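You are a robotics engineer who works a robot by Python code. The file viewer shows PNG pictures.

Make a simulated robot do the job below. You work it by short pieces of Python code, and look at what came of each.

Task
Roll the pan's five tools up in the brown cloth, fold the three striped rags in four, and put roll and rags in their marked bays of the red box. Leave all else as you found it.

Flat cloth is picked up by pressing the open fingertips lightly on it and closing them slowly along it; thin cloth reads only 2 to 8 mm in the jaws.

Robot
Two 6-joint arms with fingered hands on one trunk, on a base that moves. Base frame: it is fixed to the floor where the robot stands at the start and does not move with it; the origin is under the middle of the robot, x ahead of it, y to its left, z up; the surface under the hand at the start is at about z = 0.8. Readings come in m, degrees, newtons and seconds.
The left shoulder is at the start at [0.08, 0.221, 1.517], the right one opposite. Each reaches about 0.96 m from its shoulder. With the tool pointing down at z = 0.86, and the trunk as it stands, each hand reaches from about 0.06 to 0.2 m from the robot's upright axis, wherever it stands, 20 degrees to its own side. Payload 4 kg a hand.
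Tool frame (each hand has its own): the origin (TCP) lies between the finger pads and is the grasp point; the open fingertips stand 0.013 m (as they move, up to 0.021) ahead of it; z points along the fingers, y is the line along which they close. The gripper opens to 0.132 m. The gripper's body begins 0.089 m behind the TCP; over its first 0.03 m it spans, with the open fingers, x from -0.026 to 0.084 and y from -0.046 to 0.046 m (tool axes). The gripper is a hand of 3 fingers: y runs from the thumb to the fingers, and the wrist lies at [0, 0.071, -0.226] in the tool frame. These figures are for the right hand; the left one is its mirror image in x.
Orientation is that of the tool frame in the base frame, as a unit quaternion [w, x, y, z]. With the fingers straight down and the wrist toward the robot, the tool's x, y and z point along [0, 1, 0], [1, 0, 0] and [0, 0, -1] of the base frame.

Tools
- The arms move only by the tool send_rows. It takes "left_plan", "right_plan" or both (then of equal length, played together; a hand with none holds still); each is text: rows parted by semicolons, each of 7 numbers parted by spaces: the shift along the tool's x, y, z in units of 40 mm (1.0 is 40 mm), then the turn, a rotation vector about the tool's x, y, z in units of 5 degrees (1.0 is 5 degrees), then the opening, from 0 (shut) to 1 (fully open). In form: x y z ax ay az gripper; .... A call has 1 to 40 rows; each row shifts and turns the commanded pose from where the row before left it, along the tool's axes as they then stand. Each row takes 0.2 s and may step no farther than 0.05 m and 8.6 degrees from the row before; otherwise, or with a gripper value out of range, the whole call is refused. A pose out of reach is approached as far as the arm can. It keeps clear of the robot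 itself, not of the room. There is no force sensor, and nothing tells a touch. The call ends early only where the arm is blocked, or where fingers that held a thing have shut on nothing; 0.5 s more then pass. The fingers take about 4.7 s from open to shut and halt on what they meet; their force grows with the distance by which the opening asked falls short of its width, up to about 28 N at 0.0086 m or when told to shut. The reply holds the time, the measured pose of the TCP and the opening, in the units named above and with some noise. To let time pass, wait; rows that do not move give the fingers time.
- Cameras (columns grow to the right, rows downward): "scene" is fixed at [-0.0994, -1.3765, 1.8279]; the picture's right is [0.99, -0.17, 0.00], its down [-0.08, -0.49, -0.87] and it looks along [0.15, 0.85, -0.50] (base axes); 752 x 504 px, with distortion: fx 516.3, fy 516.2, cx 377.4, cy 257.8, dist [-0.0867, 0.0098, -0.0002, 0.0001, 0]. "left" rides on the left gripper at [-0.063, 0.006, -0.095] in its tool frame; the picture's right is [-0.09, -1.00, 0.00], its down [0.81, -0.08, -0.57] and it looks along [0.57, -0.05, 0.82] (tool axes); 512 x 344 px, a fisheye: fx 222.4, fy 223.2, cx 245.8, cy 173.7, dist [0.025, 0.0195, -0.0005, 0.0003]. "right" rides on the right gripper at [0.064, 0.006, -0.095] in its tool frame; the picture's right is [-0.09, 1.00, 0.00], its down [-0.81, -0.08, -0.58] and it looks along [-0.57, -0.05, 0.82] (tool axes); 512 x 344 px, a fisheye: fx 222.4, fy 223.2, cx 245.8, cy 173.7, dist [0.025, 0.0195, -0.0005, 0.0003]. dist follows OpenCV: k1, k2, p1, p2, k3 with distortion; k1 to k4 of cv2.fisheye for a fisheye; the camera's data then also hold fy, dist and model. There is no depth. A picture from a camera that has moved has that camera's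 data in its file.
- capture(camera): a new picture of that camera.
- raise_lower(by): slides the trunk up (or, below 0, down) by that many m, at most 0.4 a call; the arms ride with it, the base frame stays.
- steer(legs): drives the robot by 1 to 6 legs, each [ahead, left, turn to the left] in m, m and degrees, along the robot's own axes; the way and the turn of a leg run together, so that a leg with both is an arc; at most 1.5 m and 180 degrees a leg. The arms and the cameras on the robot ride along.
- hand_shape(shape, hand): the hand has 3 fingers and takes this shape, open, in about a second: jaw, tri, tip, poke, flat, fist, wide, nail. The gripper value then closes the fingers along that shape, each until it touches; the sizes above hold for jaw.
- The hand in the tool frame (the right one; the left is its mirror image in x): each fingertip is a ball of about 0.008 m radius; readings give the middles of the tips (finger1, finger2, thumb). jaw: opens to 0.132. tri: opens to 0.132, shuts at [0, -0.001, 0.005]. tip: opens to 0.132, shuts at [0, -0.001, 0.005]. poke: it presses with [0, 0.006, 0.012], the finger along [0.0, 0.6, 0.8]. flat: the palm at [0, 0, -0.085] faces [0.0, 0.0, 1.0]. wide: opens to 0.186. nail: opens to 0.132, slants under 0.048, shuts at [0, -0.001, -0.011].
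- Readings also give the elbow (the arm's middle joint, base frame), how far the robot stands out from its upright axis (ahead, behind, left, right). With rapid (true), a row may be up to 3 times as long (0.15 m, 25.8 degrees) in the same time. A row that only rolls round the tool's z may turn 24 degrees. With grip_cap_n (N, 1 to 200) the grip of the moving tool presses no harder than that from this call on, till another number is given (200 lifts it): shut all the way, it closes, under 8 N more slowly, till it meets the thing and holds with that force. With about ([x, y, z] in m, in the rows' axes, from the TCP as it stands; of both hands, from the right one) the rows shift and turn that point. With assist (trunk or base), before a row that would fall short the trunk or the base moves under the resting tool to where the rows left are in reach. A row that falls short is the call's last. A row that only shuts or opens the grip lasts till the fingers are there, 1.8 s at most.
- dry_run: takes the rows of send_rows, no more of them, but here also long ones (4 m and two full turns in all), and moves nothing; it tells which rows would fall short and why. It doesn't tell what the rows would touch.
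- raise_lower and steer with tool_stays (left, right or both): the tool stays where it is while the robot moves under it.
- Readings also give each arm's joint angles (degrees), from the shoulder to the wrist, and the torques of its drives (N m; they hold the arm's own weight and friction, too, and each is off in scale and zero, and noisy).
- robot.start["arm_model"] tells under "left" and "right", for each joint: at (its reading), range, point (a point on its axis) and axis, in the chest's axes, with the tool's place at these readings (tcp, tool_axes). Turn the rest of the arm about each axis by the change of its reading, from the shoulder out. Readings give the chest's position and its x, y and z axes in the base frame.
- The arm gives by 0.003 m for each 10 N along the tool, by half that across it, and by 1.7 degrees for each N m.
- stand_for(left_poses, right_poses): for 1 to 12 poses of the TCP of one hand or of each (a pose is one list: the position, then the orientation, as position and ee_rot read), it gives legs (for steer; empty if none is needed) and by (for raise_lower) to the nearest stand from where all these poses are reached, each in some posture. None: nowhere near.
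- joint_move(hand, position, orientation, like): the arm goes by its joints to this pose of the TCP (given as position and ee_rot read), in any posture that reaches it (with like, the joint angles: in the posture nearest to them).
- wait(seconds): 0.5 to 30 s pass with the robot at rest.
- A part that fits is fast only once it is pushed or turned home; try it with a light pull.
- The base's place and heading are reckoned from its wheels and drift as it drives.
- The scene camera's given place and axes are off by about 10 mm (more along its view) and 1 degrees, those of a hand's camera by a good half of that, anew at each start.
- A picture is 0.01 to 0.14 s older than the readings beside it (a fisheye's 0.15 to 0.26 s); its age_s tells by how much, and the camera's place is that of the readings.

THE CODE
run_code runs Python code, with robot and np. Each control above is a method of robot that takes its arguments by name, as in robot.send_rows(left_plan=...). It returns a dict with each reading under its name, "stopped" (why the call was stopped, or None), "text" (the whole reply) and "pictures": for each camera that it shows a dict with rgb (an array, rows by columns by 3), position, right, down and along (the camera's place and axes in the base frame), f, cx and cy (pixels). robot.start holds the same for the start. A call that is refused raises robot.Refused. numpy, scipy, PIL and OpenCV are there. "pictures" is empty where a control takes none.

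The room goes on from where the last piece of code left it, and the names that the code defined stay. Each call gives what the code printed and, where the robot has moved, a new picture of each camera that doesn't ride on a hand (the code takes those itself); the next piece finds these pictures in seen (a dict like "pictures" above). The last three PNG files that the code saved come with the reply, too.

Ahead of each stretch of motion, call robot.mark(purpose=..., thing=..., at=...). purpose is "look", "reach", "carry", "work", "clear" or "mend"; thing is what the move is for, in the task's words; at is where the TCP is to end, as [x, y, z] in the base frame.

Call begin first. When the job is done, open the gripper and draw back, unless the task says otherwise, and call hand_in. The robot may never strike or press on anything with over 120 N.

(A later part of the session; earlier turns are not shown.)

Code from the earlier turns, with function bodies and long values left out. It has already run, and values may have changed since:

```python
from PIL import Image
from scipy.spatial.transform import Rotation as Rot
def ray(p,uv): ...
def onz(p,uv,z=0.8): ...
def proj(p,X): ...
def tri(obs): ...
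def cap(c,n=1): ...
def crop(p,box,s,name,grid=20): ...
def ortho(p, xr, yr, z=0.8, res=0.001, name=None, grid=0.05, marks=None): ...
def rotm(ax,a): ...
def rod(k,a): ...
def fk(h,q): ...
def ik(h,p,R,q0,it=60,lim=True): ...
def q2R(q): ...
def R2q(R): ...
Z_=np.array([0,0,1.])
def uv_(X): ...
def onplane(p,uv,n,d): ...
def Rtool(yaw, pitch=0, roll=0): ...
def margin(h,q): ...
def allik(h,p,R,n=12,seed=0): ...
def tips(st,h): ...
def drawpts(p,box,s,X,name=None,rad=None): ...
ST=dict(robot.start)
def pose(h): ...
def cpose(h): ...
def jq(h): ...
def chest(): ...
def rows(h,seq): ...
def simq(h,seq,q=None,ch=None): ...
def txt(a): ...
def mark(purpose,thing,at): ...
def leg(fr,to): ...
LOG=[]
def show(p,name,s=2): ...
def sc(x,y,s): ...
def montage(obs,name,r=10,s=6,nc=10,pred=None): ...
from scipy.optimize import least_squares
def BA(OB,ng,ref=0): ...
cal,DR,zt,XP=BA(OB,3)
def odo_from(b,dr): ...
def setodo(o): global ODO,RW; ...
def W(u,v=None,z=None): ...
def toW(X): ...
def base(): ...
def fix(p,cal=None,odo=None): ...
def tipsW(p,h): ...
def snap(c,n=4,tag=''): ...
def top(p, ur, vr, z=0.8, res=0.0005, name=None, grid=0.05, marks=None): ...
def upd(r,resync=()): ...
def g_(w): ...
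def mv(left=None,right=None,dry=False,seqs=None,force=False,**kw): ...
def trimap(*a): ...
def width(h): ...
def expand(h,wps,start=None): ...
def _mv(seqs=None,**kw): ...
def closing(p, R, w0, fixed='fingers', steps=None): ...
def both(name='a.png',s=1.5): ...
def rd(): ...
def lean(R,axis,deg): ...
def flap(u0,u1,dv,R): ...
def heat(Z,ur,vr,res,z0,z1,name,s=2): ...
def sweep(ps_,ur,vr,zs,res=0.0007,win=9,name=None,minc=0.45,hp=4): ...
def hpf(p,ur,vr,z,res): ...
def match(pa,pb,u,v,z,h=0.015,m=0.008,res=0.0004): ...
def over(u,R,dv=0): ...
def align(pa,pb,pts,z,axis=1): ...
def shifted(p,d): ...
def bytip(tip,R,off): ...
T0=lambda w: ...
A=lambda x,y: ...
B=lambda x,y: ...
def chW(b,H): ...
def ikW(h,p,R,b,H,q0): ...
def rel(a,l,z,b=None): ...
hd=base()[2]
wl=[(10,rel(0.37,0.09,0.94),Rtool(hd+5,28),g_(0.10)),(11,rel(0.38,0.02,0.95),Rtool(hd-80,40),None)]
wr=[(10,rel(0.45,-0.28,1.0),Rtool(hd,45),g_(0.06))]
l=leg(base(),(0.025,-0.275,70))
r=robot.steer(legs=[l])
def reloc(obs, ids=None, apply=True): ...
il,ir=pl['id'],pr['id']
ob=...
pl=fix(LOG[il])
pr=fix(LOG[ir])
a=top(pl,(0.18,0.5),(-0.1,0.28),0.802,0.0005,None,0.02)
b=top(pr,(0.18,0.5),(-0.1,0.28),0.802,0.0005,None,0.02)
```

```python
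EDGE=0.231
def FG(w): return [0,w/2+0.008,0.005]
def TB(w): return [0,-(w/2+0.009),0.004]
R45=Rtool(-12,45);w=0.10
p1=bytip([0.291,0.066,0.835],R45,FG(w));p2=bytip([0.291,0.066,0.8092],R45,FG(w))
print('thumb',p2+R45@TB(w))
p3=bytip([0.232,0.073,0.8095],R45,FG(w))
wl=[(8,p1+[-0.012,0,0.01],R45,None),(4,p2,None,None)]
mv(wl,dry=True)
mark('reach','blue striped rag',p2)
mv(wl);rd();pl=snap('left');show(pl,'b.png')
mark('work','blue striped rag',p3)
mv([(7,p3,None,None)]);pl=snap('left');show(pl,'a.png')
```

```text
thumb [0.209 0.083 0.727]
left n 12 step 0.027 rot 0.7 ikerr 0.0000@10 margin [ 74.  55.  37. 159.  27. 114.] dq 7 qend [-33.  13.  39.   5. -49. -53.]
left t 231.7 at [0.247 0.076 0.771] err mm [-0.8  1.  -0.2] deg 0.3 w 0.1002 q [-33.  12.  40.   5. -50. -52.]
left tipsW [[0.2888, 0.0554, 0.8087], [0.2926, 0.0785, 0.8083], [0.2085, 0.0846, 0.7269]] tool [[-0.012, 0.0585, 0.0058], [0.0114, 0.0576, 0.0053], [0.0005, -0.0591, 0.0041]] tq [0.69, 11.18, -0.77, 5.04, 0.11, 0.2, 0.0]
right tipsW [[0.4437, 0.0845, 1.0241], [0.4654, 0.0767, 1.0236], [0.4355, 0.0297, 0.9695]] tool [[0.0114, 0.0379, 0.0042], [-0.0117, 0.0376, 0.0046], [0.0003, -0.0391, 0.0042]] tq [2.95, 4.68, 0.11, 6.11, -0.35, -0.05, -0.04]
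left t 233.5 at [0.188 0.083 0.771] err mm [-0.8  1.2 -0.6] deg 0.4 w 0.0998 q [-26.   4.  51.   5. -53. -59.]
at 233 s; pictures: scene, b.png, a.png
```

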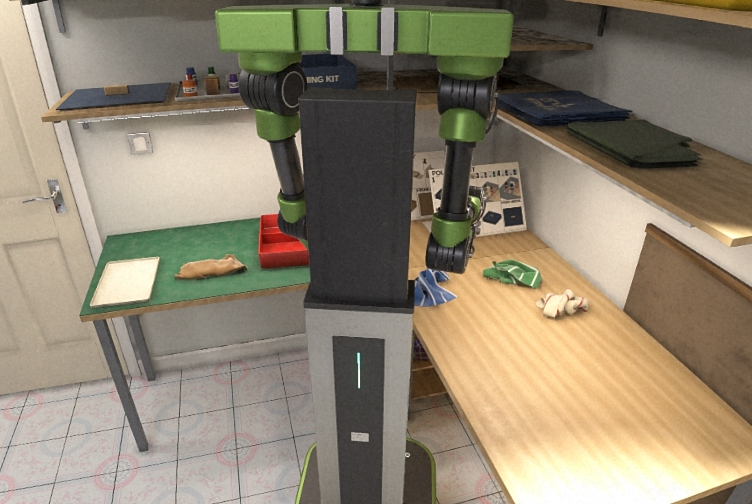

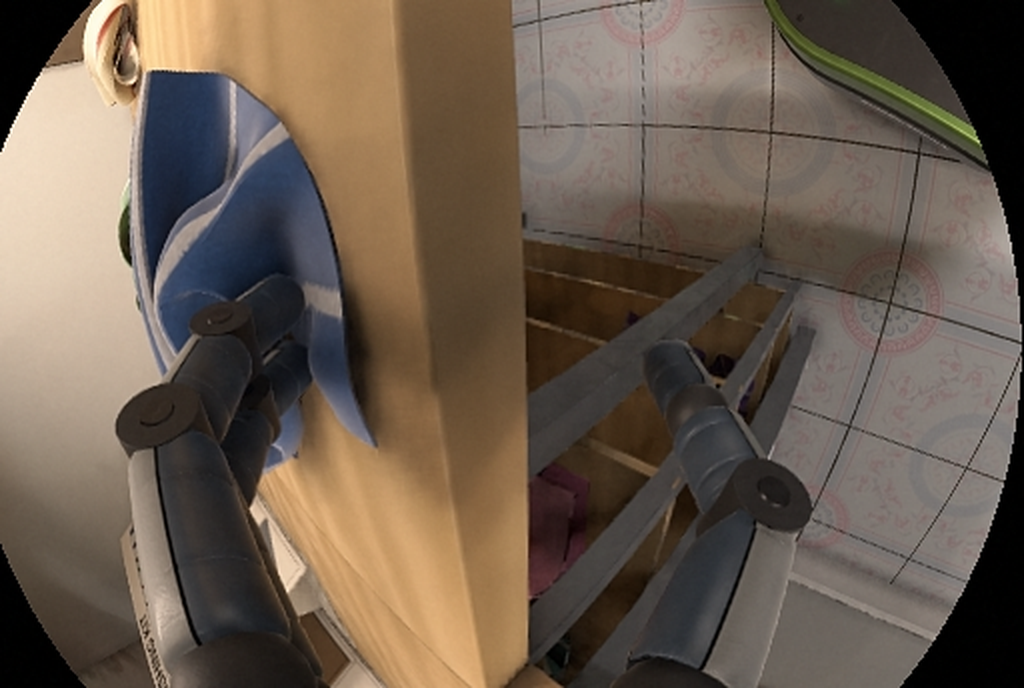

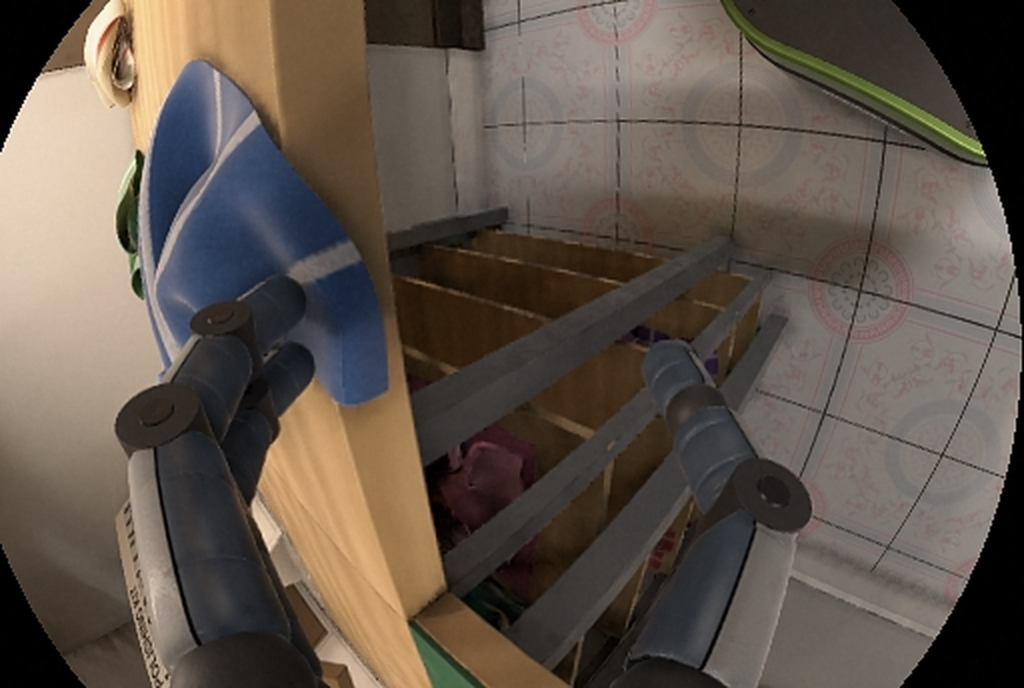

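```python
pr=snap('right')
print(pl['position'],tipsW(pl,'left'))
for v in(0.052,0.058):print(onplane(pl,[sc(357,252,2),sc(292,272,2)],np.array([0,1.,0]),v))
for v in(0.095,0.102):print(onplane(pl,[sc(387,390,2),sc(345,404,2)],np.array([0,1.,0]),v))
print(onz(pl,[sc(270,50,2),sc(400,600,2)],0.8));show(pr,'a.png')
```

```text
[0.108 0.025 0.842] [[0.23  0.062 0.809]
 [0.234 0.086 0.808]
 [0.15  0.092 0.727]]
[[0.213 0.052 0.788]
 [0.213 0.052 0.807]]
[[0.236 0.058 0.776]
 [0.236 0.058 0.8  ]]
[[0.212 0.095 0.787]
 [0.215 0.095 0.8  ]]
[[0.222 0.102 0.782]
 [0.226 0.102 0.796]]
[[ 0.227 -0.004  0.8  ]
 [ 0.222  0.209  0.8  ]]
at 233 s; pictures: a.png
```

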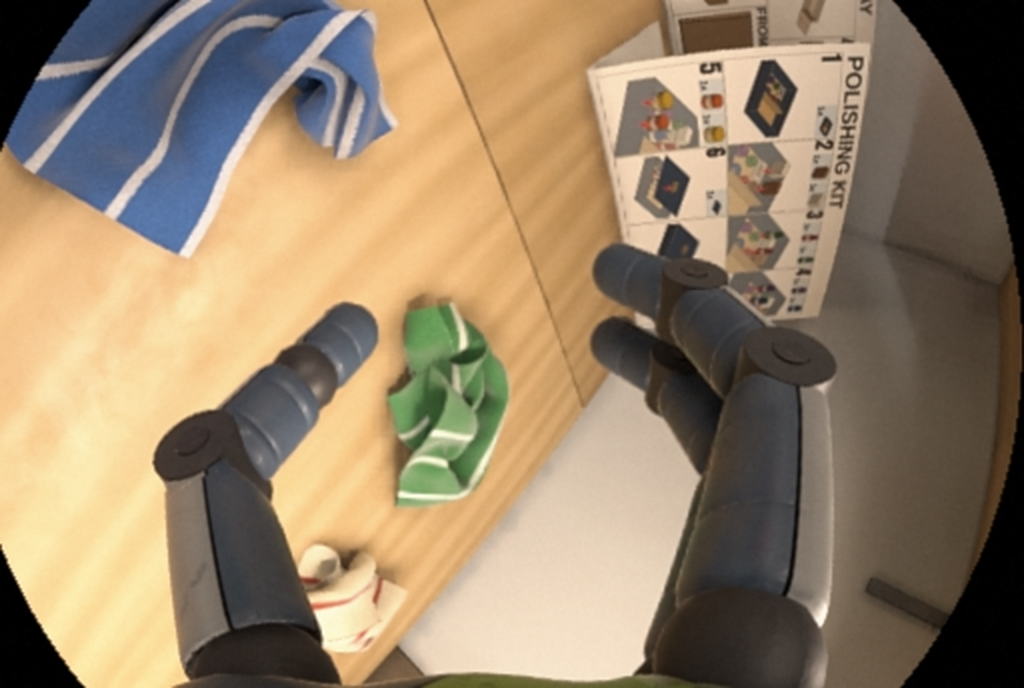

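```python
R78=Rtool(-12,78);w=0.056
pt=bytip([0.2135,0.079,0.765],R78,TB(w));print(pt,pt+R78@FG(w))
mark('reach','blue striped rag',pt)
mv([(2,bytip([0.228,0.073,0.826],Rtool(-12,50),FG(0.092)),Rtool(-12,50),g_(w)),(7,pt,R78,None)])
pl=snap('left');drawpts(pl,(0,0,512,344),2.5,tipsW(pl,'left'),'a.png',0.008);print(pl['position'])
```

```text
[0.217 0.078 0.802] [0.229 0.076 0.836]
left n 9 step 0.008 rot 4.0 ikerr 0.0028@8 margin [83. 68. 10. 94. 62. 44.] dq 18 qend [ -15.   19.   12.   70.  -37. -128.]
Traceback (most recent call last):
  File "code94", line 5, in <module>
    mv([(2,bytip([0.228,0.073,0.826],Rtool(-12,50),FG(0.092)),Rtool(-12,50),g_(w)),(7,pt,R78,None)])
    ~~^^^^^^^^^^^^^^^^^^^^^^^^^^^^^^^^^^^^^^^^^^^^^^^^^^^^^^^^^^^^^^^^^^^^^^^^^^^^^^^^^^^^^^^^^^^^^^
  File "code17", line 17, in mv
    return _mv(seqs=S,**kw)
  File "code30", line 4, in _mv
    r=__mv(seqs=seqs,**kw)
  File "code7", line 64, in mv
    if not ok: raise RuntimeError('plan not ok')
               ^^^^^^^^^^^^^^^^^^^^^^^^^^^^^^^^^
RuntimeError: plan not ok
at 233 s; pictures: scene
```

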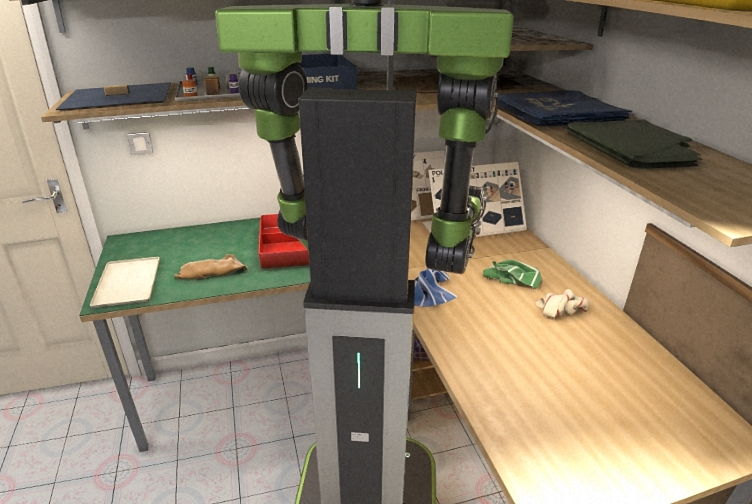

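```python
R70=Rtool(-8,70);w=0.056
pt=bytip([0.2135,0.079,0.767],R70,TB(w));print(pt,pt+R70@FG(w))
mv([(2,bytip([0.228,0.073,0.826],Rtool(-12,50),FG(0.092)),Rtool(-12,50),g_(w)),(7,pt,R70,None)])
pl=snap('left');drawpts(pl,(0,0,512,344),2.5,tipsW(pl,'left'),'a.png',0.008);print(pl['position'])
```

```text
[0.222 0.078 0.803] [0.239 0.075 0.835]
left t 235.8 at [0.221 0.079 0.803] err mm [-1.3  1.7 -0.3] deg 0.1 w 0.0558 q [-20.   5.  42.  43. -39. -91.]
[0.122 0.019 0.838]
at 236 s; pictures: scene, a.png
```

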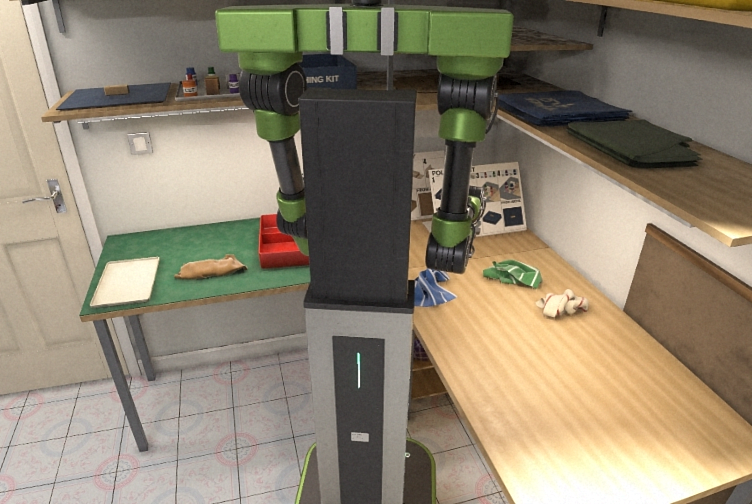

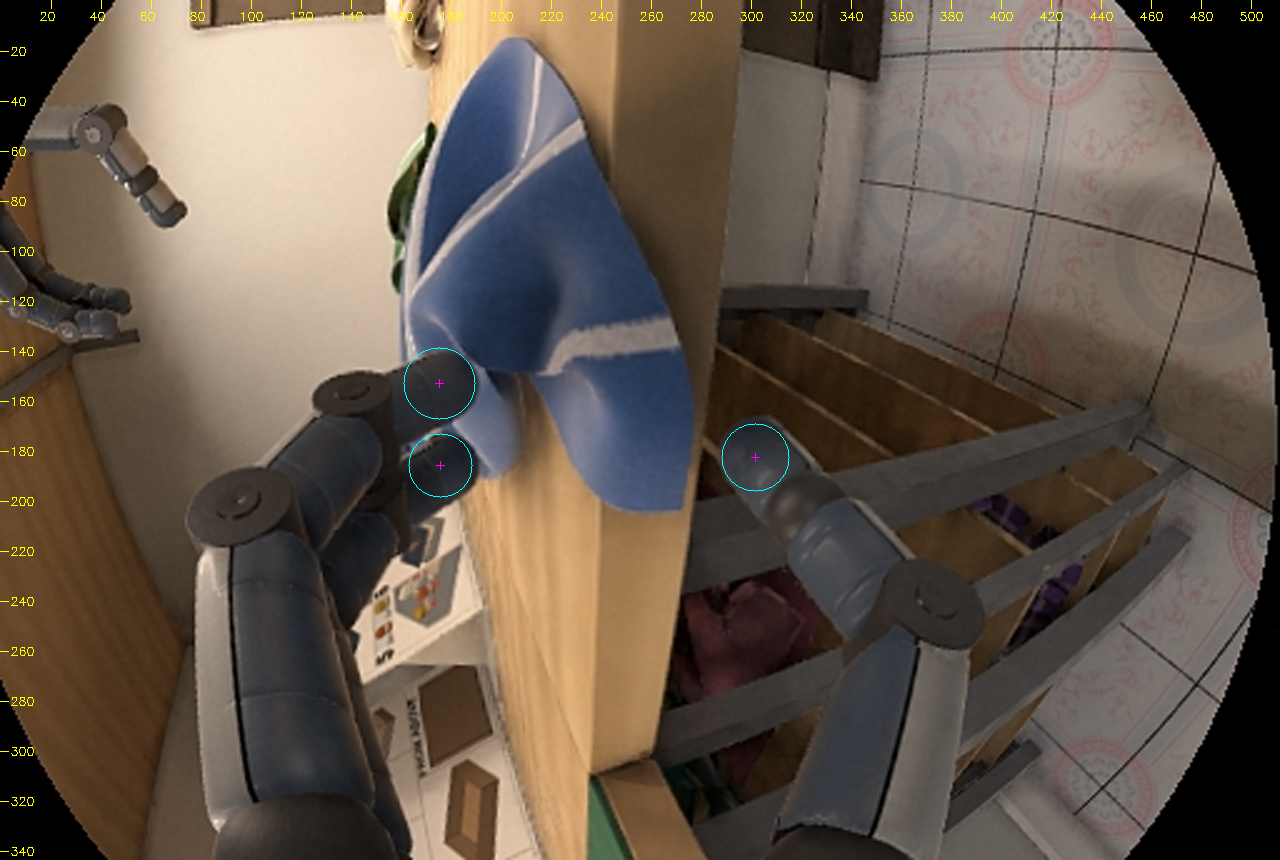

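```python
ed=onz(pl,[sc(612,100,2.5),sc(598,560,2.5),sc(590,772,2.5)],0.8);print(ed)
for e in(0.226,0.231):
    X=onplane(pl,[(243,134)],np.array([1.,0,0]),e);print(X,onplane(pl,[(270,133)],np.array([0,1.,0]),X[0,1]))
    X=onplane(pl,[(243,200)],np.array([1.,0,0]),e);print(X,onplane(pl,[(272,203)],np.array([0,1.,0]),X[0,1]))
print(onplane(pl,[sc(735,100,2.5),sc(660,750,2.5)],np.array([1.,0,0]),0.231))
```

```text
[[0.227 0.007 0.8  ]
 [0.223 0.112 0.8  ]
 [0.223 0.225 0.8  ]]
[[0.226 0.055 0.799]] [[0.225 0.055 0.784]]
[[0.226 0.096 0.797]] [[0.218 0.096 0.781]]
[[0.231 0.056 0.797]] [[0.23  0.056 0.781]]
[[0.231 0.1   0.795]] [[0.222 0.1   0.778]]
[[0.231 0.003 0.77 ]
 [0.231 0.239 0.765]]
at 236 s; pictures: none, as the robot has not moved
```

```python
w=0.02
pt=bytip([0.2145,0.077,0.790],R70,TB(w));print(pt,pt+R70@FG(w))
mv([(6,pt,R70,g_(w))],grip_cap_n=15)
pl2=snap('left');drawpts(pl2,(120,40,380,260),4.5,tipsW(pl2,'left'),'a.png',0.008);print(pl2['position'],tipsW(pl2,'left'))
```

```text
[0.217 0.077 0.809] [0.228 0.075 0.824]
left t 238.5 at [0.216 0.078 0.809] err mm [-1.   1.3 -0.5] deg 0.1 w 0.0191 q [-19.   3.  46.  41. -41. -90.]
[0.117 0.017 0.844] [[0.225 0.064 0.824]
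 [0.229 0.088 0.824]
 [0.214 0.078 0.789]]
at 238 s; pictures: scene, a.png
```

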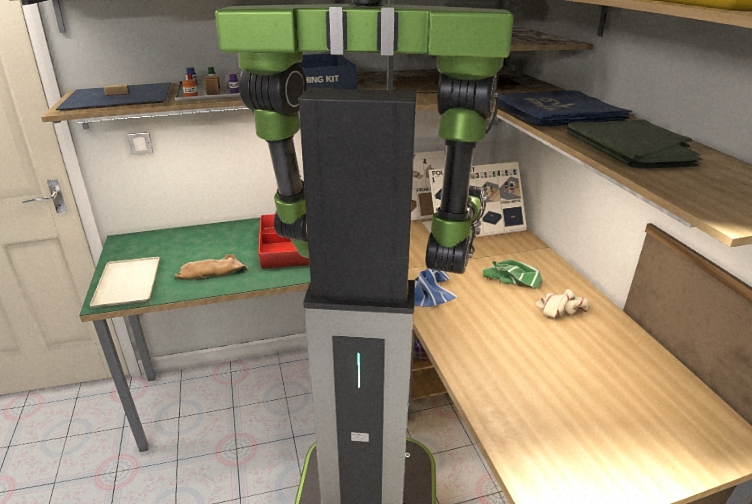

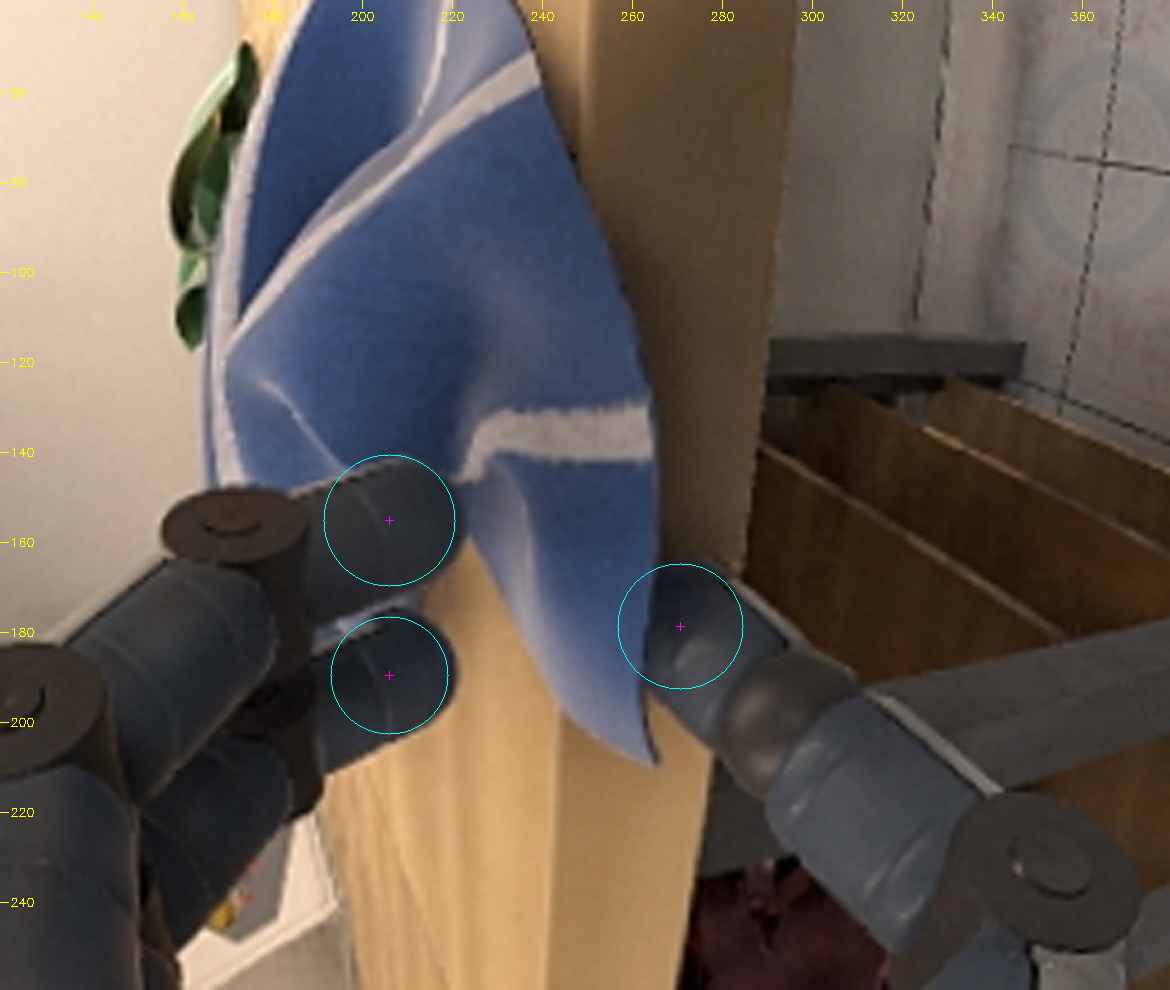

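```python
def Rhs(h,az,el=0,roll=0):
    a,e=np.radians([az,el]);z=np.array([np.cos(a)*np.cos(e),np.sin(a)*np.cos(e),-np.sin(e)])
    y=np.array([np.sin(a),-np.cos(a),0])*(1 if h=='right' else -1)
    return np.c_[np.cross(y,z),y,z]@rod(Z_,np.radians(roll))
def ang(A,B): return np.degrees(Rot.from_matrix(A.T@B).magnitude())
try: mv([(2,[0.218,0.077,0.8155],None,0.0),(1,None,None,0.0)],grip_cap_n=20)
except RuntimeError as e: print(e)
rd()
wl=[(4,[0.213,0.08,0.87],Rtool(0,68),None),(8,[0.24,0.11,1.06],Rtool(40,68),None),(8,[0.29,0.15,1.21],Rtool(75,76),None)]
wr=[(20,[0.52,-0.04,1.03],Rhs('right',135,5),g_(0.07))]
print(ang(cpose('right')[1],wr[0][2]));mv(wl,wr,dry=True)
```

```text
left t 239.7 at [0.217 0.078 0.815] err mm [-1.2  1.5 -0.6] deg 0.1 w 0.0 q [-19.   2.  49.  40. -42. -88.]
left tipsW [[0.2239, 0.0653, 0.8188], [0.2274, 0.0896, 0.8192], [0.2198, 0.0782, 0.8072]] tool [[-0.0121, 0.0067, 0.007], [0.0125, 0.0071, 0.0069], [0.0001, -0.0062, 0.0054]] tq [0.12, 7.04, -0.24, 5.49, 0.42, 0.03, -0.04]
right tipsW [[0.4436, 0.0848, 1.0241], [0.4653, 0.077, 1.0236], [0.4355, 0.03, 0.9695]] tool [[0.0114, 0.0379, 0.0042], [-0.0117, 0.0376, 0.0046], [0.0003, -0.0391, 0.0042]] tq [2.92, 4.42, 0.62, 6.63, -0.26, -0.11, -0.05]
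87.65228187150615
DRY: ['right hand would fall short: row 8, 9, 10, 11, 12, 13, 14, 15, 16, 17, 18, 19, 20 (row 8: joint 5 at its end (1 is at the shoulder); short by 0.007 m and 4.0 degrees; the last pose is in reach with the trunk moved by -0.65 m; with assist the robot looks for a place from which the rows are in reach)']
left n 20 step 0.027 rot 5.0 ikerr 0.0000@4 margin [ 48.  48.  30. 127.  17.  90.] dq 11 qend [-59.   6. 112. -32. -98.  53.]
right n 20 step 0.008 rot 4.4 ikerr 0.1649@17 margin [ 50.  49.  20. 129.   0. 108.] dq 18 qend [  56.   33.   22.   29. -115.  -64.]
at 240 s; pictures: scene
```

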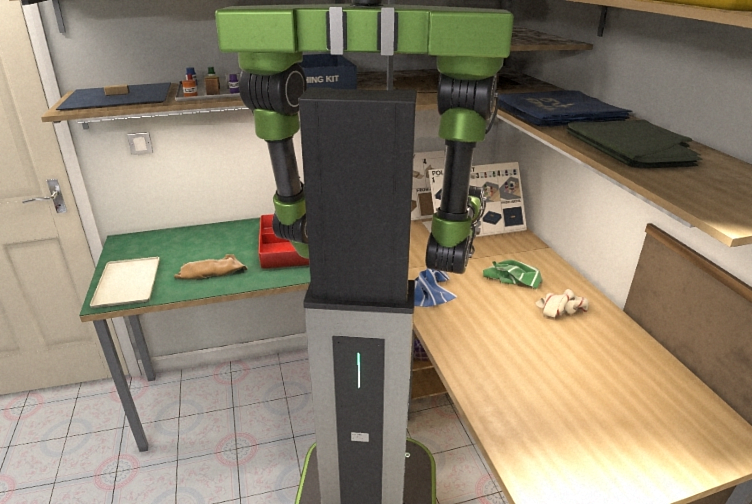

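```python
for name,roll in(('cam up',0),('cam down',180)):
 for el in(0,30):
  print(name,'el',el)
  for x,y in((0.45,0.05),(0.45,-0.1),(0.45,-0.25),(0.58,0.05),(0.58,-0.1),(0.58,-0.25)):
    ok=[]
    for az in range(-90,121,10):
        R=Rhs('right',az,el,roll);p=np.array([x,y,0.96-1.58])
        best=-1
        for q0 in([0,0,90,0,-50,0],[0,0,90,70,-60,0],[0,0,90,-70,-60,-90],[0,0,90,70,-60,90],[0,0,90,-70,-60,100],[0,0,90,70,-60,-100]):
            q,e=ik('right',p,R,q0,60)
            if e<1e-3 and q[4]<0:best=max(best,margin('right',q).min())
        if best>5:ok.append(az)
    print('  ',x,y,ok)
```

```text
cam up el 0
   0.45 0.05 [-30, -20, -10, 0, 20, 30, 40, 50, 60, 70]
   0.45 -0.1 [-60, -50, -40, -30, -20, 0, 10, 20, 30, 40, 50]
   0.45 -0.25 [-90, -80, -70, -60, -50, -40, -20, -10, 0, 10, 20, 30]
   0.58 0.05 [10, 20, 30]
   0.58 -0.1 [-40, -30, 0, 10, 20, 30]
   0.58 -0.25 [-60, -50, -20, -10, 0, 10, 20]
cam up el 30
   0.45 0.05 [-70, -60, -50, -40, -30, -20, 0, 10, 20, 30, 40, 50, 60, 70, 80]
   0.45 -0.1 [-90, -80, -70, -60, -50, -40, -30, -10, 0, 10, 20, 30, 40, 50, 60]
   0.45 -0.25 [-90, -80, -70, -60, -50, -30, -20, -10, 0, 10, 20, 30]
   0.58 0.05 [-50, -40, -30, -10, 0, 10, 20, 30, 40, 50, 60, 70]
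   0.58 -0.1 [-80, -70, -60, -50, -20, -10, 0, 10, 20, 30, 40, 50, 60, 70]
   0.58 -0.25 [-90, -80, -70, -60, -40, -30, -20, -10, 0, 10, 20, 30, 40, 50]
cam down el 0
   0.45 0.05 [10, 20, 30, 40, 50, 80, 90, 100]
   0.45 -0.1 [-20, -10, 0, 10, 20, 30, 60, 70, 80, 90, 100]
   0.45 -0.25 [-40, -30, -20, -10, 0, 10, 30, 40, 50, 60, 70, 80]
   0.58 0.05 [30, 40, 50]
   0.58 -0.1 [0, 10, 20, 30, 60, 70]
   0.58 -0.25 [-20, -10, 0, 10, 40, 50]
cam down el 30
   0.45 0.05 [-10, 0, 10, 20, 30, 40, 50, 60, 70, 90, 100, 110, 120]
   0.45 -0.1 [-20, -10, 0, 10, 20, 30, 40, 50, 70, 80, 90, 100, 110, 120]
   0.45 -0.25 [-40, -30, -20, -10, 0, 10, 20, 40, 50, 60, 70, 80, 90, 100, 110, 120]
   0.58 0.05 [-10, 0, 10, 20, 30, 40, 50, 60, 80, 90, 100, 110]
   0.58 -0.1 [-40, -30, -20, -10, 0, 10, 20, 30, 40, 50, 70, 80, 90, 100, 110]
   0.58 -0.25 [-60, -50, -40, -30, -20, -10, 0, 10, 20, 30, 60, 70, 80, 90]
at 240 s; pictures: none, as the robot has not moved
```

```python
hd=base()[2]
wl=[(4,[0.213,0.08,0.87],Rtool(0,68),None),(8,[0.25,0.14,1.06],Rtool(35,68),None),(8,rel(0.56,-0.1,1.21),Rtool(70,74),None)]
wr=[(20,rel(0.39,-0.22,1.03),Rhs('right',hd+22,18),g_(0.07))]
mv(wl,wr,dry=True)
mark('carry','blue striped rag',wl[-1][1])
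mv(wl,wr);r=robot.wait(seconds=1);upd(r)
pl,pr=both();ps=snap('scene',4);crop(ps,(380,140,520,320),5,'b.png')
```

```text
left n 20 step 0.028 rot 4.4 ikerr 0.0000@1 margin [ 59.  50.  34. 127.  22.  90.] dq 9 qend [-48.  10. 107. -24. -93.  41.]
right n 20 step 0.006 rot 4.2 ikerr 0.0000@19 margin [ 62.  41.  33.  93.  11. 159.] dq 4 qend [  45.  -25.  100.   71. -104.   -7.]
left t 245.0 at [0.309 0.223 1.209] err mm [-1.2  1.8 -0.6] deg 0.3 w 0.0 q [-48.  10. 107. -24. -93.  41.]
right t 245.0 at [0.366 0.021 1.03 ] err mm [-0.5  0.5  0.3] deg 0.3 w 0.069 q [  46.  -25.  100.   71. -105.   -7.]
at 247 s; pictures: scene, a.png, b.png
```

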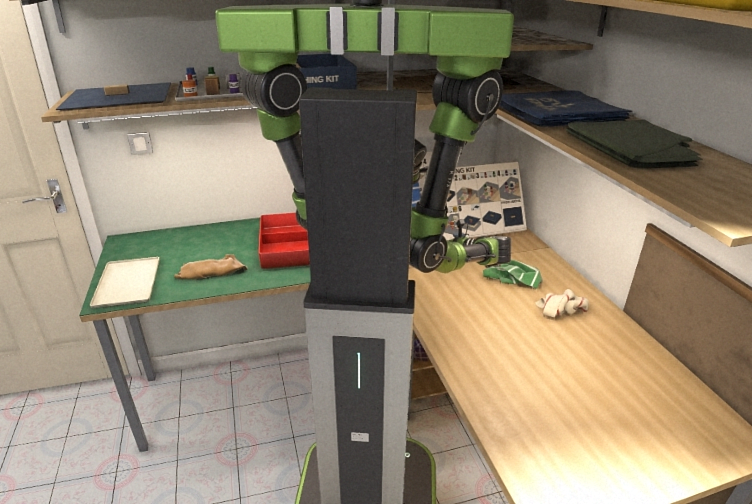

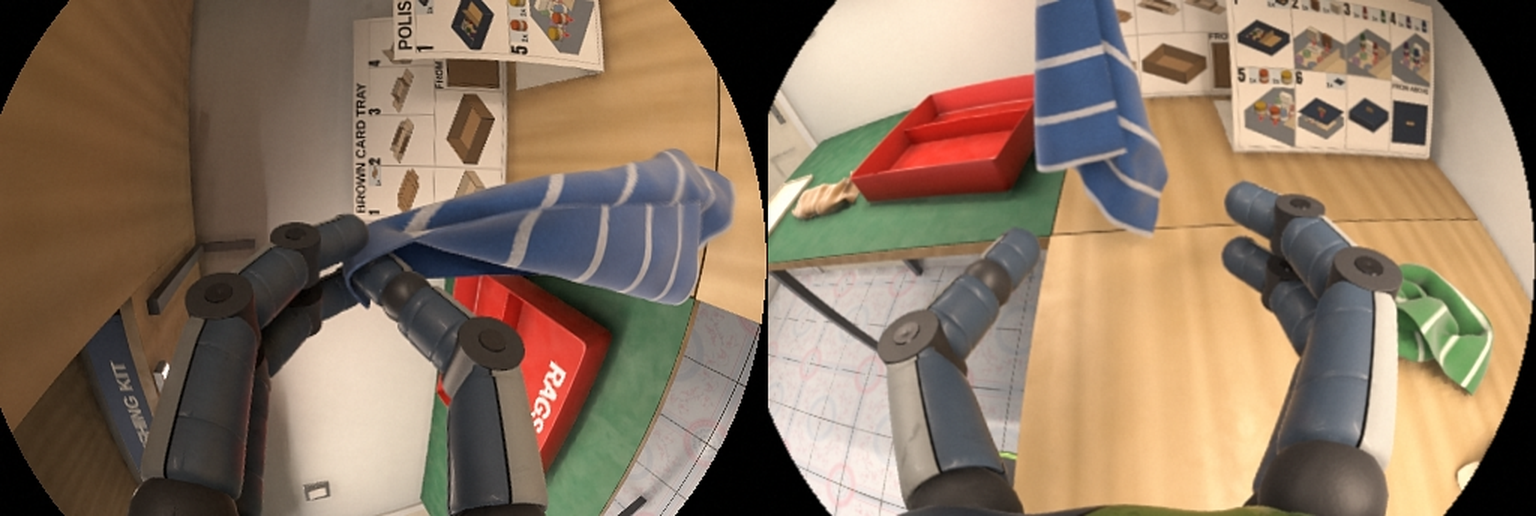

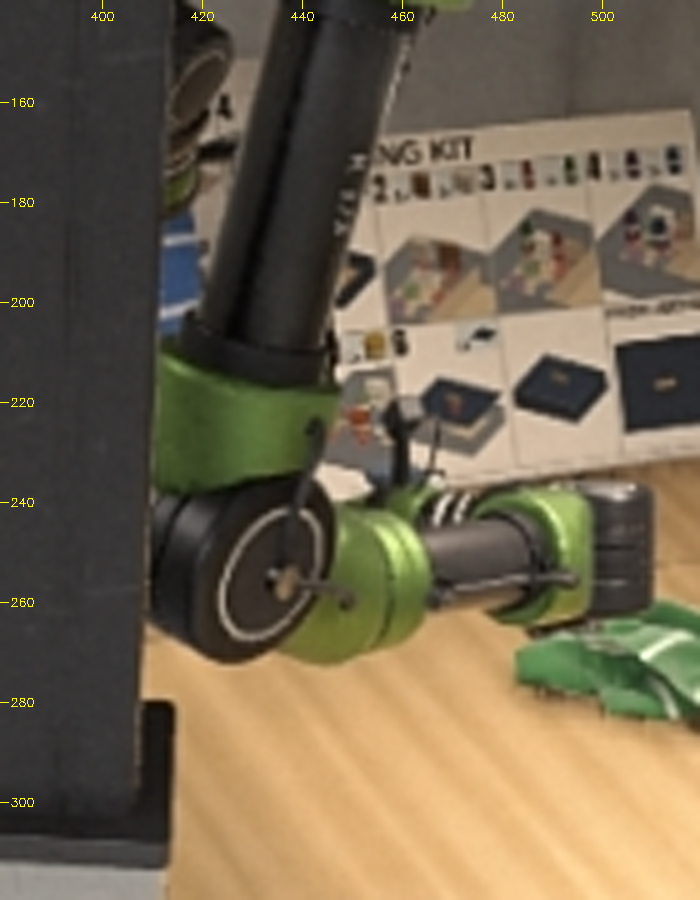

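```python
print(base(), pose('left'), pose('right'))
pl,pr=both('a.png')
```

```text
(0.02822001458408064, -0.27284374638417397, 70.4351757644156) (array([0.309, 0.223, 1.209]), array([[-0.94 ,  0.092,  0.328],
       [ 0.341,  0.261,  0.903],
       [-0.002,  0.961, -0.277]])) (array([0.366, 0.021, 1.03 ]), array([[-0.014,  0.999, -0.046],
       [ 0.308,  0.048,  0.95 ],
       [ 0.951, -0.   , -0.309]]))
at 250 s; pictures: a.png
```

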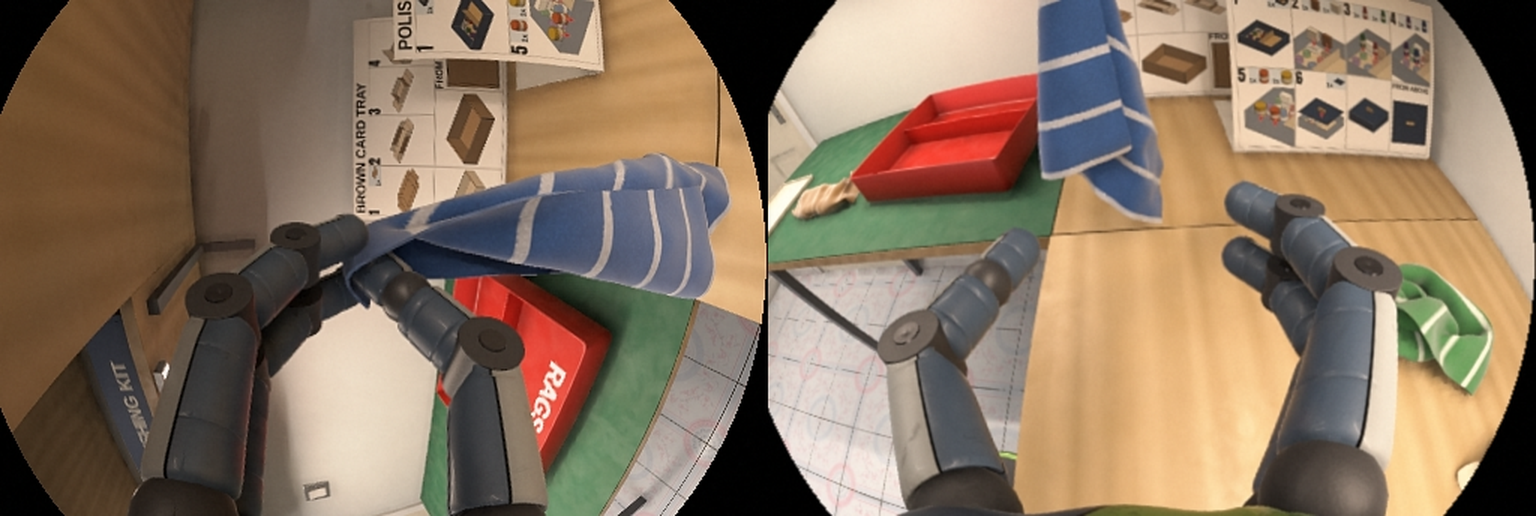

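```python
crop(pr,(160,0,300,170),6,'b.png')
crop(pl,(215,85,500,215),4.5,'c.png')
ps=snap('scene');crop(ps,(330,60,600,300),4,'d.png')
print(pl['position'],pr['position'])
```

```text
[0.347 0.111 1.239] [ 0.379 -0.055  1.12 ]
at 250 s; pictures: b.png, c.png, d.png
```

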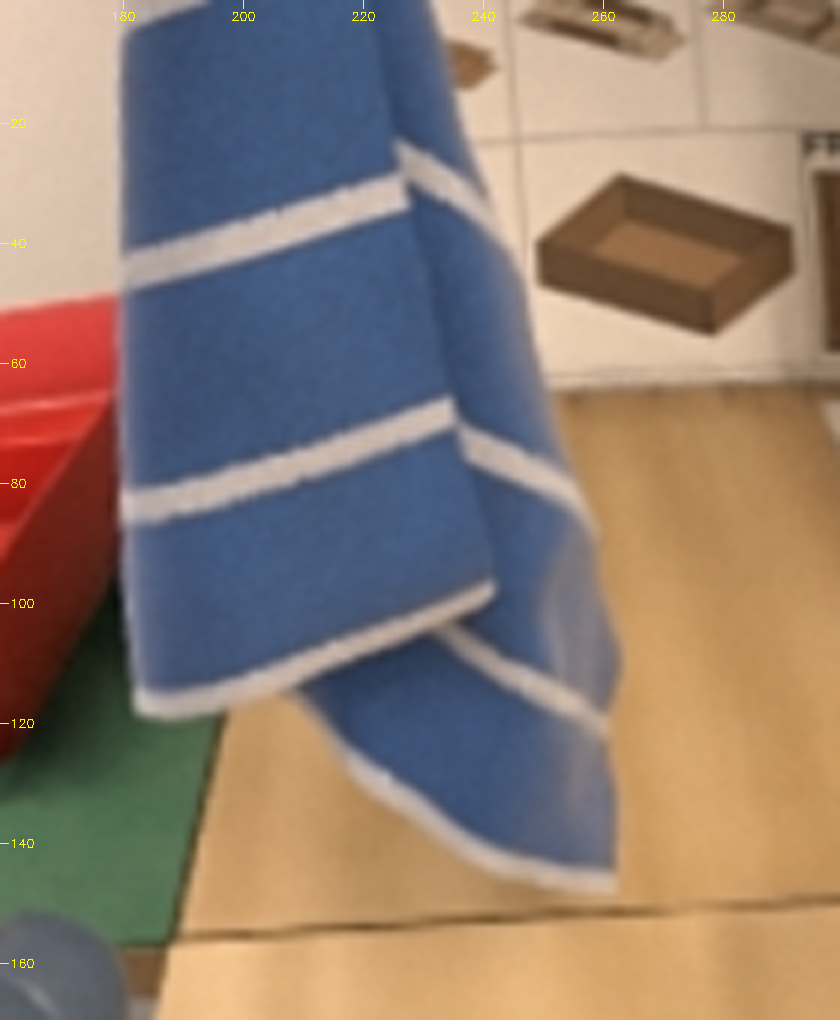

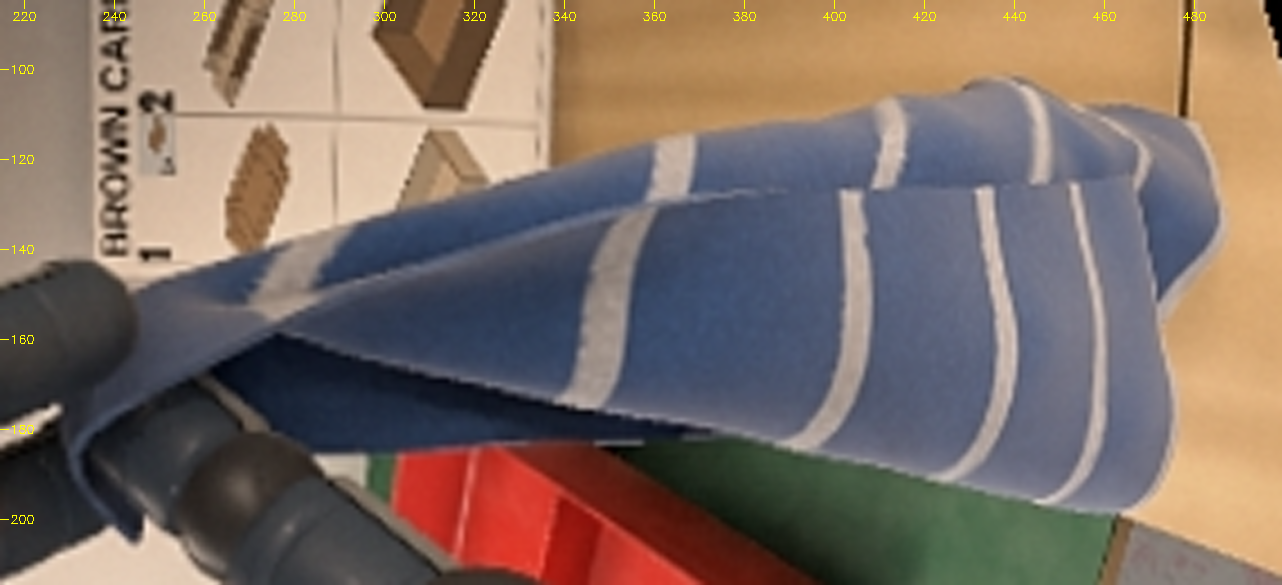

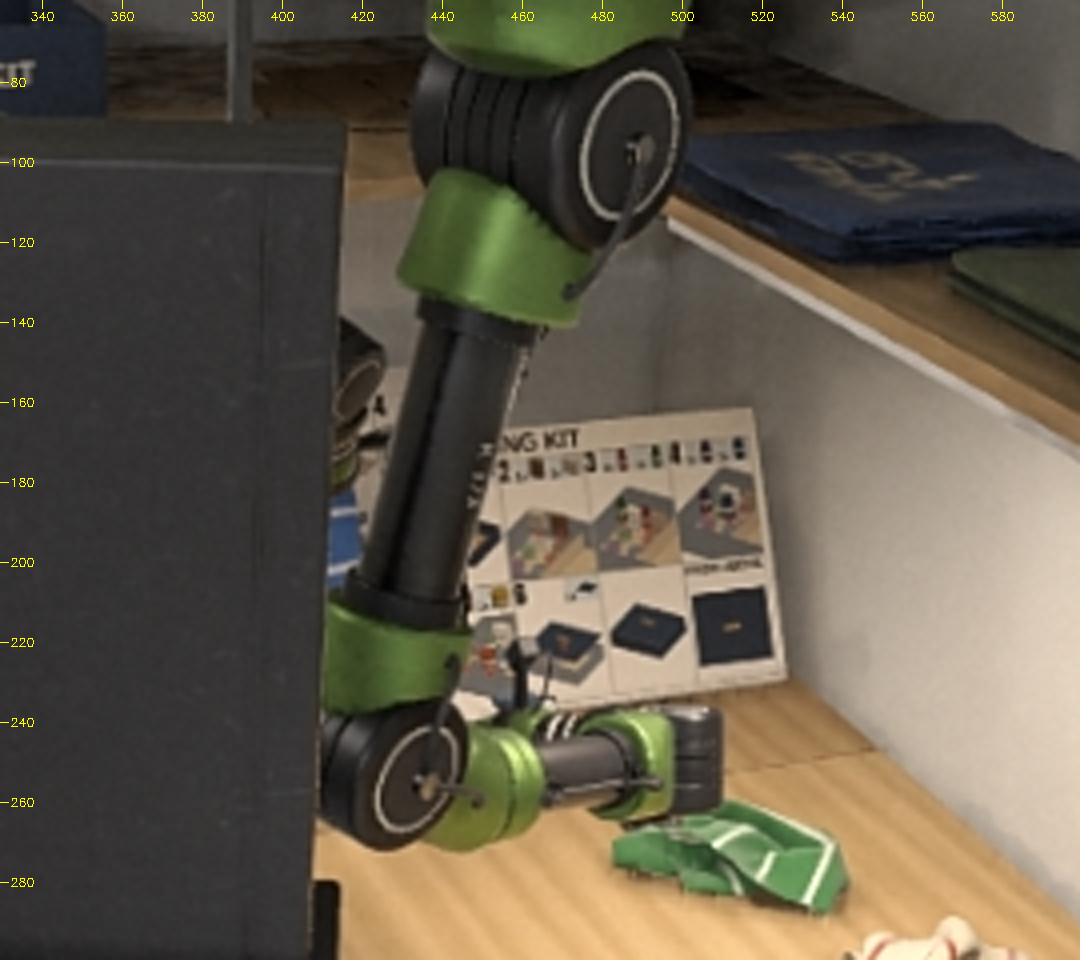

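```python
for nm,a,b in [('corner',(467,123.5),(241.5,98)),('s1',(453.5,125),(235,68)),('s2',(433,126),(227,31)),('fold bottom',(468,196),(183,117)),('fold s1',(447,196),(180,84)),('fold s2',(425,191),(180,44.5)),('low',(481,112),(262,146))]:
    X,e=tri([(pl,a),(pr,b)]);print(nm,X.round(4),e)
rd()
```

```text
corner [0.352 0.211 0.945] [array([0. , 0.1]), array([ 0.1, -0. ])]
s1 [0.349 0.209 0.994] [array([-0. , -0.4]), array([-0.3,  0.1])]
s2 [0.345 0.208 1.044] [array([-0. , -0.5]), array([-0.4,  0.1])]
fold bottom [0.267 0.195 0.932] [array([-0. ,  1.1]), array([ 0.9, -0.1])]
fold s1 [0.273 0.206 0.981] [array([ 0. , -0.1]), array([-0.,  0.])]
fold s2 [0.286 0.209 1.035] [array([ 0. , -0.7]), array([-0.5,  0.1])]
low [0.376 0.229 0.827] [array([-0. , -0.6]), array([-0.5,  0.1])]
left tipsW [[0.3231, 0.226, 1.2135], [0.2991, 0.2318, 1.2121], [0.3104, 0.227, 1.2041]] tool [[-0.0123, 0.0062, 0.006], [0.0123, 0.0041, 0.0037], [0.0, -0.0038, 0.0053]] tq [0.24, 12.31, -0.3, 7.91, -0.48, 0.59, 0.04]
right tipsW [[0.4096, 0.0316, 1.0392], [0.4096, 0.0246, 1.0177], [0.3226, 0.0228, 1.0283]] tool [[0.0117, 0.0436, 0.0049], [-0.0109, 0.0433, 0.0048], [-0.0001, -0.0437, 0.0039]] tq [2.77, -0.06, 0.62, 5.49, 0.67, -0.55, -0.13]
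at 250 s; pictures: none, as the robot has not moved
```

```python
def curvetri(p1,c1,p2,c2,n=6):
    c1=np.array(c1,float);c2=np.array(c2,float)
    def dens(c,m):
        d=np.r_[0,np.cumsum(np.linalg.norm(np.diff(c,axis=0),axis=1))];t=np.linspace(0,d[-1],m)
        return np.c_[np.interp(t,d,c[:,0]),np.interp(t,d,c[:,1])]
    A=dens(c1,n);B=dens(c2,120);out=[]
    for a in A:
        best=None
        for i,b in enumerate(B):
            X,e=tri([(p1,a),(p2,b)]);er=np.abs(e).sum()
            if best is None or er<best[0]:best=(er,X,i)
        print(a.round(1),best[1].round(4),'err %.1f'%best[0],best[2]);out.append(best[1])
    return np.array(out)
print('A');curvetri(pr,[(226,25),(234,31),(241,38)],pl,[(411,126),(413,116),(412,107)],4)
print('B');curvetri(pr,[(236,71),(248,77),(257,85)],pl,[(446,124),(446,114),(442,104)],4)
print('C');curvetri(pr,[(232,103),(246,113),(260,120)],pl,[(467,123),(468,119),(462,112),(454,108)],4)
print('D');curvetri(pr,[(208,115),(220,128),(238,141),(250,145),(262,146)],pl,[(472,152),(480,143),(486,133),(485,122),(481,112)],6)
print('front');curvetri(pr,[(241.5,98),(220,108),(200,116),(183,117)],pl,[(467,123.5),(470,140),(473,160),(475,178),(473,190),(468,196)],6)
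```

```text
A
[226.  25.] [0.343 0.23  1.045] err 0.0 5
[231.3  29. ] [0.348 0.233 1.038] err 0.0 42
[236.3  33.3] [0.353 0.238 1.03 ] err 0.0 75
[241.  38.] [0.358 0.244 1.021] err 0.0 103
B
[236.  71.] [0.348 0.222 0.983] err 0.0 1
[243.6  74.8] [0.357 0.227 0.973] err 0.0 49
[250.7  79.4] [0.366 0.237 0.96 ] err 0.0 93
[257.  85.] [0.373 0.247 0.943] err 2.1 118
C
[232. 103.] [0.346 0.211 0.94 ] err 14.0 0
[240.9 109.4] [0.351 0.219 0.92 ] err 4.2 0
[250.2 115.1] [0.361 0.227 0.901] err 0.0 33
[260. 120.] [0.375 0.264 0.86 ] err 0.7 119
D
[208. 115.] [0.311 0.202 0.929] err 16.6 0
[216.8 124.5] [0.313 0.212 0.9  ] err 7.6 0
[226.6 132.8] [0.32  0.218 0.874] err 0.0 9
[237.1 140.3] [0.336 0.212 0.861] err 0.0 44
[249.2 144.7] [0.355 0.214 0.847] err 0.2 81
[262. 146.] [0.376 0.229 0.827] err 1.2 119
front
[241.5  98. ] [0.352 0.211 0.945] err 0.2 0
[230.2 103.3] [0.336 0.206 0.941] err 0.2 24
[218.9 108.4] [0.32  0.202 0.936] err 0.0 48
[207.3 113.1] [0.303 0.196 0.934] err 0.0 72
[195.4 116.3] [0.286 0.192 0.934] err 0.2 96
[183. 117.] [0.267 0.195 0.932] err 2.1 119
at 250 s; pictures: none, as the robot has not moved
```

```python
pL,RL=pose('left')
b1=np.array([0.352,0.211,0.945]);off=b1-pL
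B=base();H=ST['chest position'][2] if 'chest position' in ST else 1.577
print([k for k in ST.keys()])
def chk(h,p,R,q0=None,b=None,H_=None):
    q,e=ikW(h,p,R,b or base(),H_ or 1.577,jq(h) if q0 is None else q0)[:2]
    return q,e
for dy in(-40,-50,-60):
  for PL in [(0.27,0.17,1.21),(0.30,0.2,1.21),(0.24,0.17,1.21)]:
    Rz=rod(Z_,np.radians(dy));c=np.array(PL)+Rz@off
    print('dy',dy,PL,'corner',c.round(3))
    mv(left=[(10,PL,Rz@RL,None)],right=[(10,c+[0,0,0.02],Rhs('right',160+dy,10),None)],dry=True)
```

```text
['stopped', 'text', 't', 'left_position', 'left_ee_rot', 'left_gripper_width', 'left_shape', 'left_fingertips', 'left_joint angles', 'left_joint torques', 'left_elbow', 'right_position', 'right_ee_rot', 'right_gripper_width', 'right_shape', 'right_fingertips', 'right_joint angles', 'right_joint torques', 'right_elbow', 'trunk travel left (down, up)', 'robot x, y, heading', 'stands out', 'chest position', 'chest axes', 'pictures', 'arm_model', "right joints allow a turn about the tool's z of", "left joints allow a turn about the tool's z of", 'stopped in row 6 (left hand)', 'stopped in row 6 (right hand)', 'stopped in row 1 (left hand)', 'stopped in row 7 (right hand)']
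dy -40 (0.27, 0.17, 1.21) corner [0.295 0.133 0.946]
left n 10 step 0.008 rot 4.0 ikerr 0.0000@8 margin [ 60.  61.  22. 142.  23. 135.] dq 5 qend [-32.  -5. 125.   5. -87.  -7.]
right n 10 step 0.019 rot 2.9 ikerr 0.0000@8 margin [ 64.  43.  49.  89.  10. 146.] dq 5 qend [  19.    0.   61.   74. -103.  -26.]
dy -40 (0.3, 0.2, 1.21) corner [0.325 0.163 0.946]
left n 10 step 0.003 rot 4.0 ikerr 0.0000@7 margin [ 60.  67.  28. 142.  24. 135.] dq 5 qend [-31.   1. 119.   5. -86.  -8.]
right n 10 step 0.020 rot 2.9 ikerr 0.0000@9 margin [ 64.  43.  49.  89.  10. 145.] dq 6 qend [  20.    8.   52.   73. -103.  -27.]
dy -40 (0.24, 0.17, 1.21) corner [0.265 0.133 0.946]
left n 10 step 0.011 rot 4.0 ikerr 0.0000@7 margin [ 60.  57.  18. 142.  23. 135.] dq 6 qend [-28.  -9. 129.   7. -87. -10.]
right n 10 step 0.021 rot 2.9 ikerr 0.0000@7 margin [ 64.  43.  49.  88.  10. 148.] dq 4 qend [ 15.  -2.  64.  76. -99. -24.]
dy -50 (0.27, 0.17, 1.21) corner [0.288 0.129 0.946]
left n 10 step 0.008 rot 5.0 ikerr 0.0000@6 margin [ 61.  62.  23. 143.  24. 136.] dq 7 qend [-26.  -4. 124.  13. -89. -21.]
right n 10 step 0.019 rot 1.9 ikerr 0.0000@6 margin [ 64.  42.  49.  84.  11. 149.] dq 4 qend [ 17.  -7.  69.  80. -93. -23.]
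dy -50 (0.3, 0.2, 1.21) corner [0.318 0.159 0.946]
left n 10 step 0.003 rot 5.0 ikerr 0.0000@6 margin [ 61.  68.  29. 143.  24. 137.] dq 7 qend [-26.   3. 117.  13. -88. -21.]
right n 10 step 0.020 rot 1.9 ikerr 0.0000@7 margin [ 64.  43.  49.  85.  11. 149.] dq 5 qend [ 18.  -0.  62.  79. -94. -23.]
dy -50 (0.24, 0.17, 1.21) corner [0.258 0.129 0.946]
left n 10 step 0.011 rot 5.0 ikerr 0.0000@6 margin [ 61.  59.  20. 143.  24. 137.] dq 7 qend [-22.  -7. 127.  15. -90. -24.]
right n 10 step 0.021 rot 1.9 ikerr 0.0000@6 margin [ 64.  42.  48.  82.  11. 150.] dq 5 qend [ 12.  -9.  71.  82. -88. -22.]
dy -60 (0.27, 0.17, 1.21) corner [0.281 0.127 0.946]
left n 10 step 0.008 rot 6.0 ikerr 0.0000@5 margin [ 61.  63.  24. 143.  23. 138.] dq 8 qend [-21.  -1. 121.  21. -92. -33.]
right n 10 step 0.019 rot 1.1 ikerr 0.0000@6 margin [ 64.  42.  48.  77.  12. 150.] dq 4 qend [ 13. -13.  74.  87. -80. -22.]
dy -60 (0.3, 0.2, 1.21) corner [0.311 0.157 0.946]
left n 10 step 0.003 rot 6.0 ikerr 0.0000@5 margin [ 61.  68.  29. 143.  24. 138.] dq 8 qend [-22.   5. 114.  21. -91. -33.]
right n 10 step 0.020 rot 1.1 ikerr 0.0000@6 margin [ 64.  42.  48.  78.  13. 151.] dq 4 qend [ 15.  -7.  69.  86. -82. -21.]
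dy -60 (0.24, 0.17, 1.21) corner [0.251 0.127 0.946]
left n 10 step 0.011 rot 6.0 ikerr 0.0000@5 margin [ 61.  60.  21. 141.  21. 136.] dq 8 qend [-17.  -4. 124.  23. -94. -36.]
right n 10 step 0.021 rot 1.1 ikerr 0.0000@6 margin [ 64.  42.  48.  74.  13. 150.] dq 5 qend [  6. -15.  76.  90. -74. -22.]
at 250 s; pictures: scene
```

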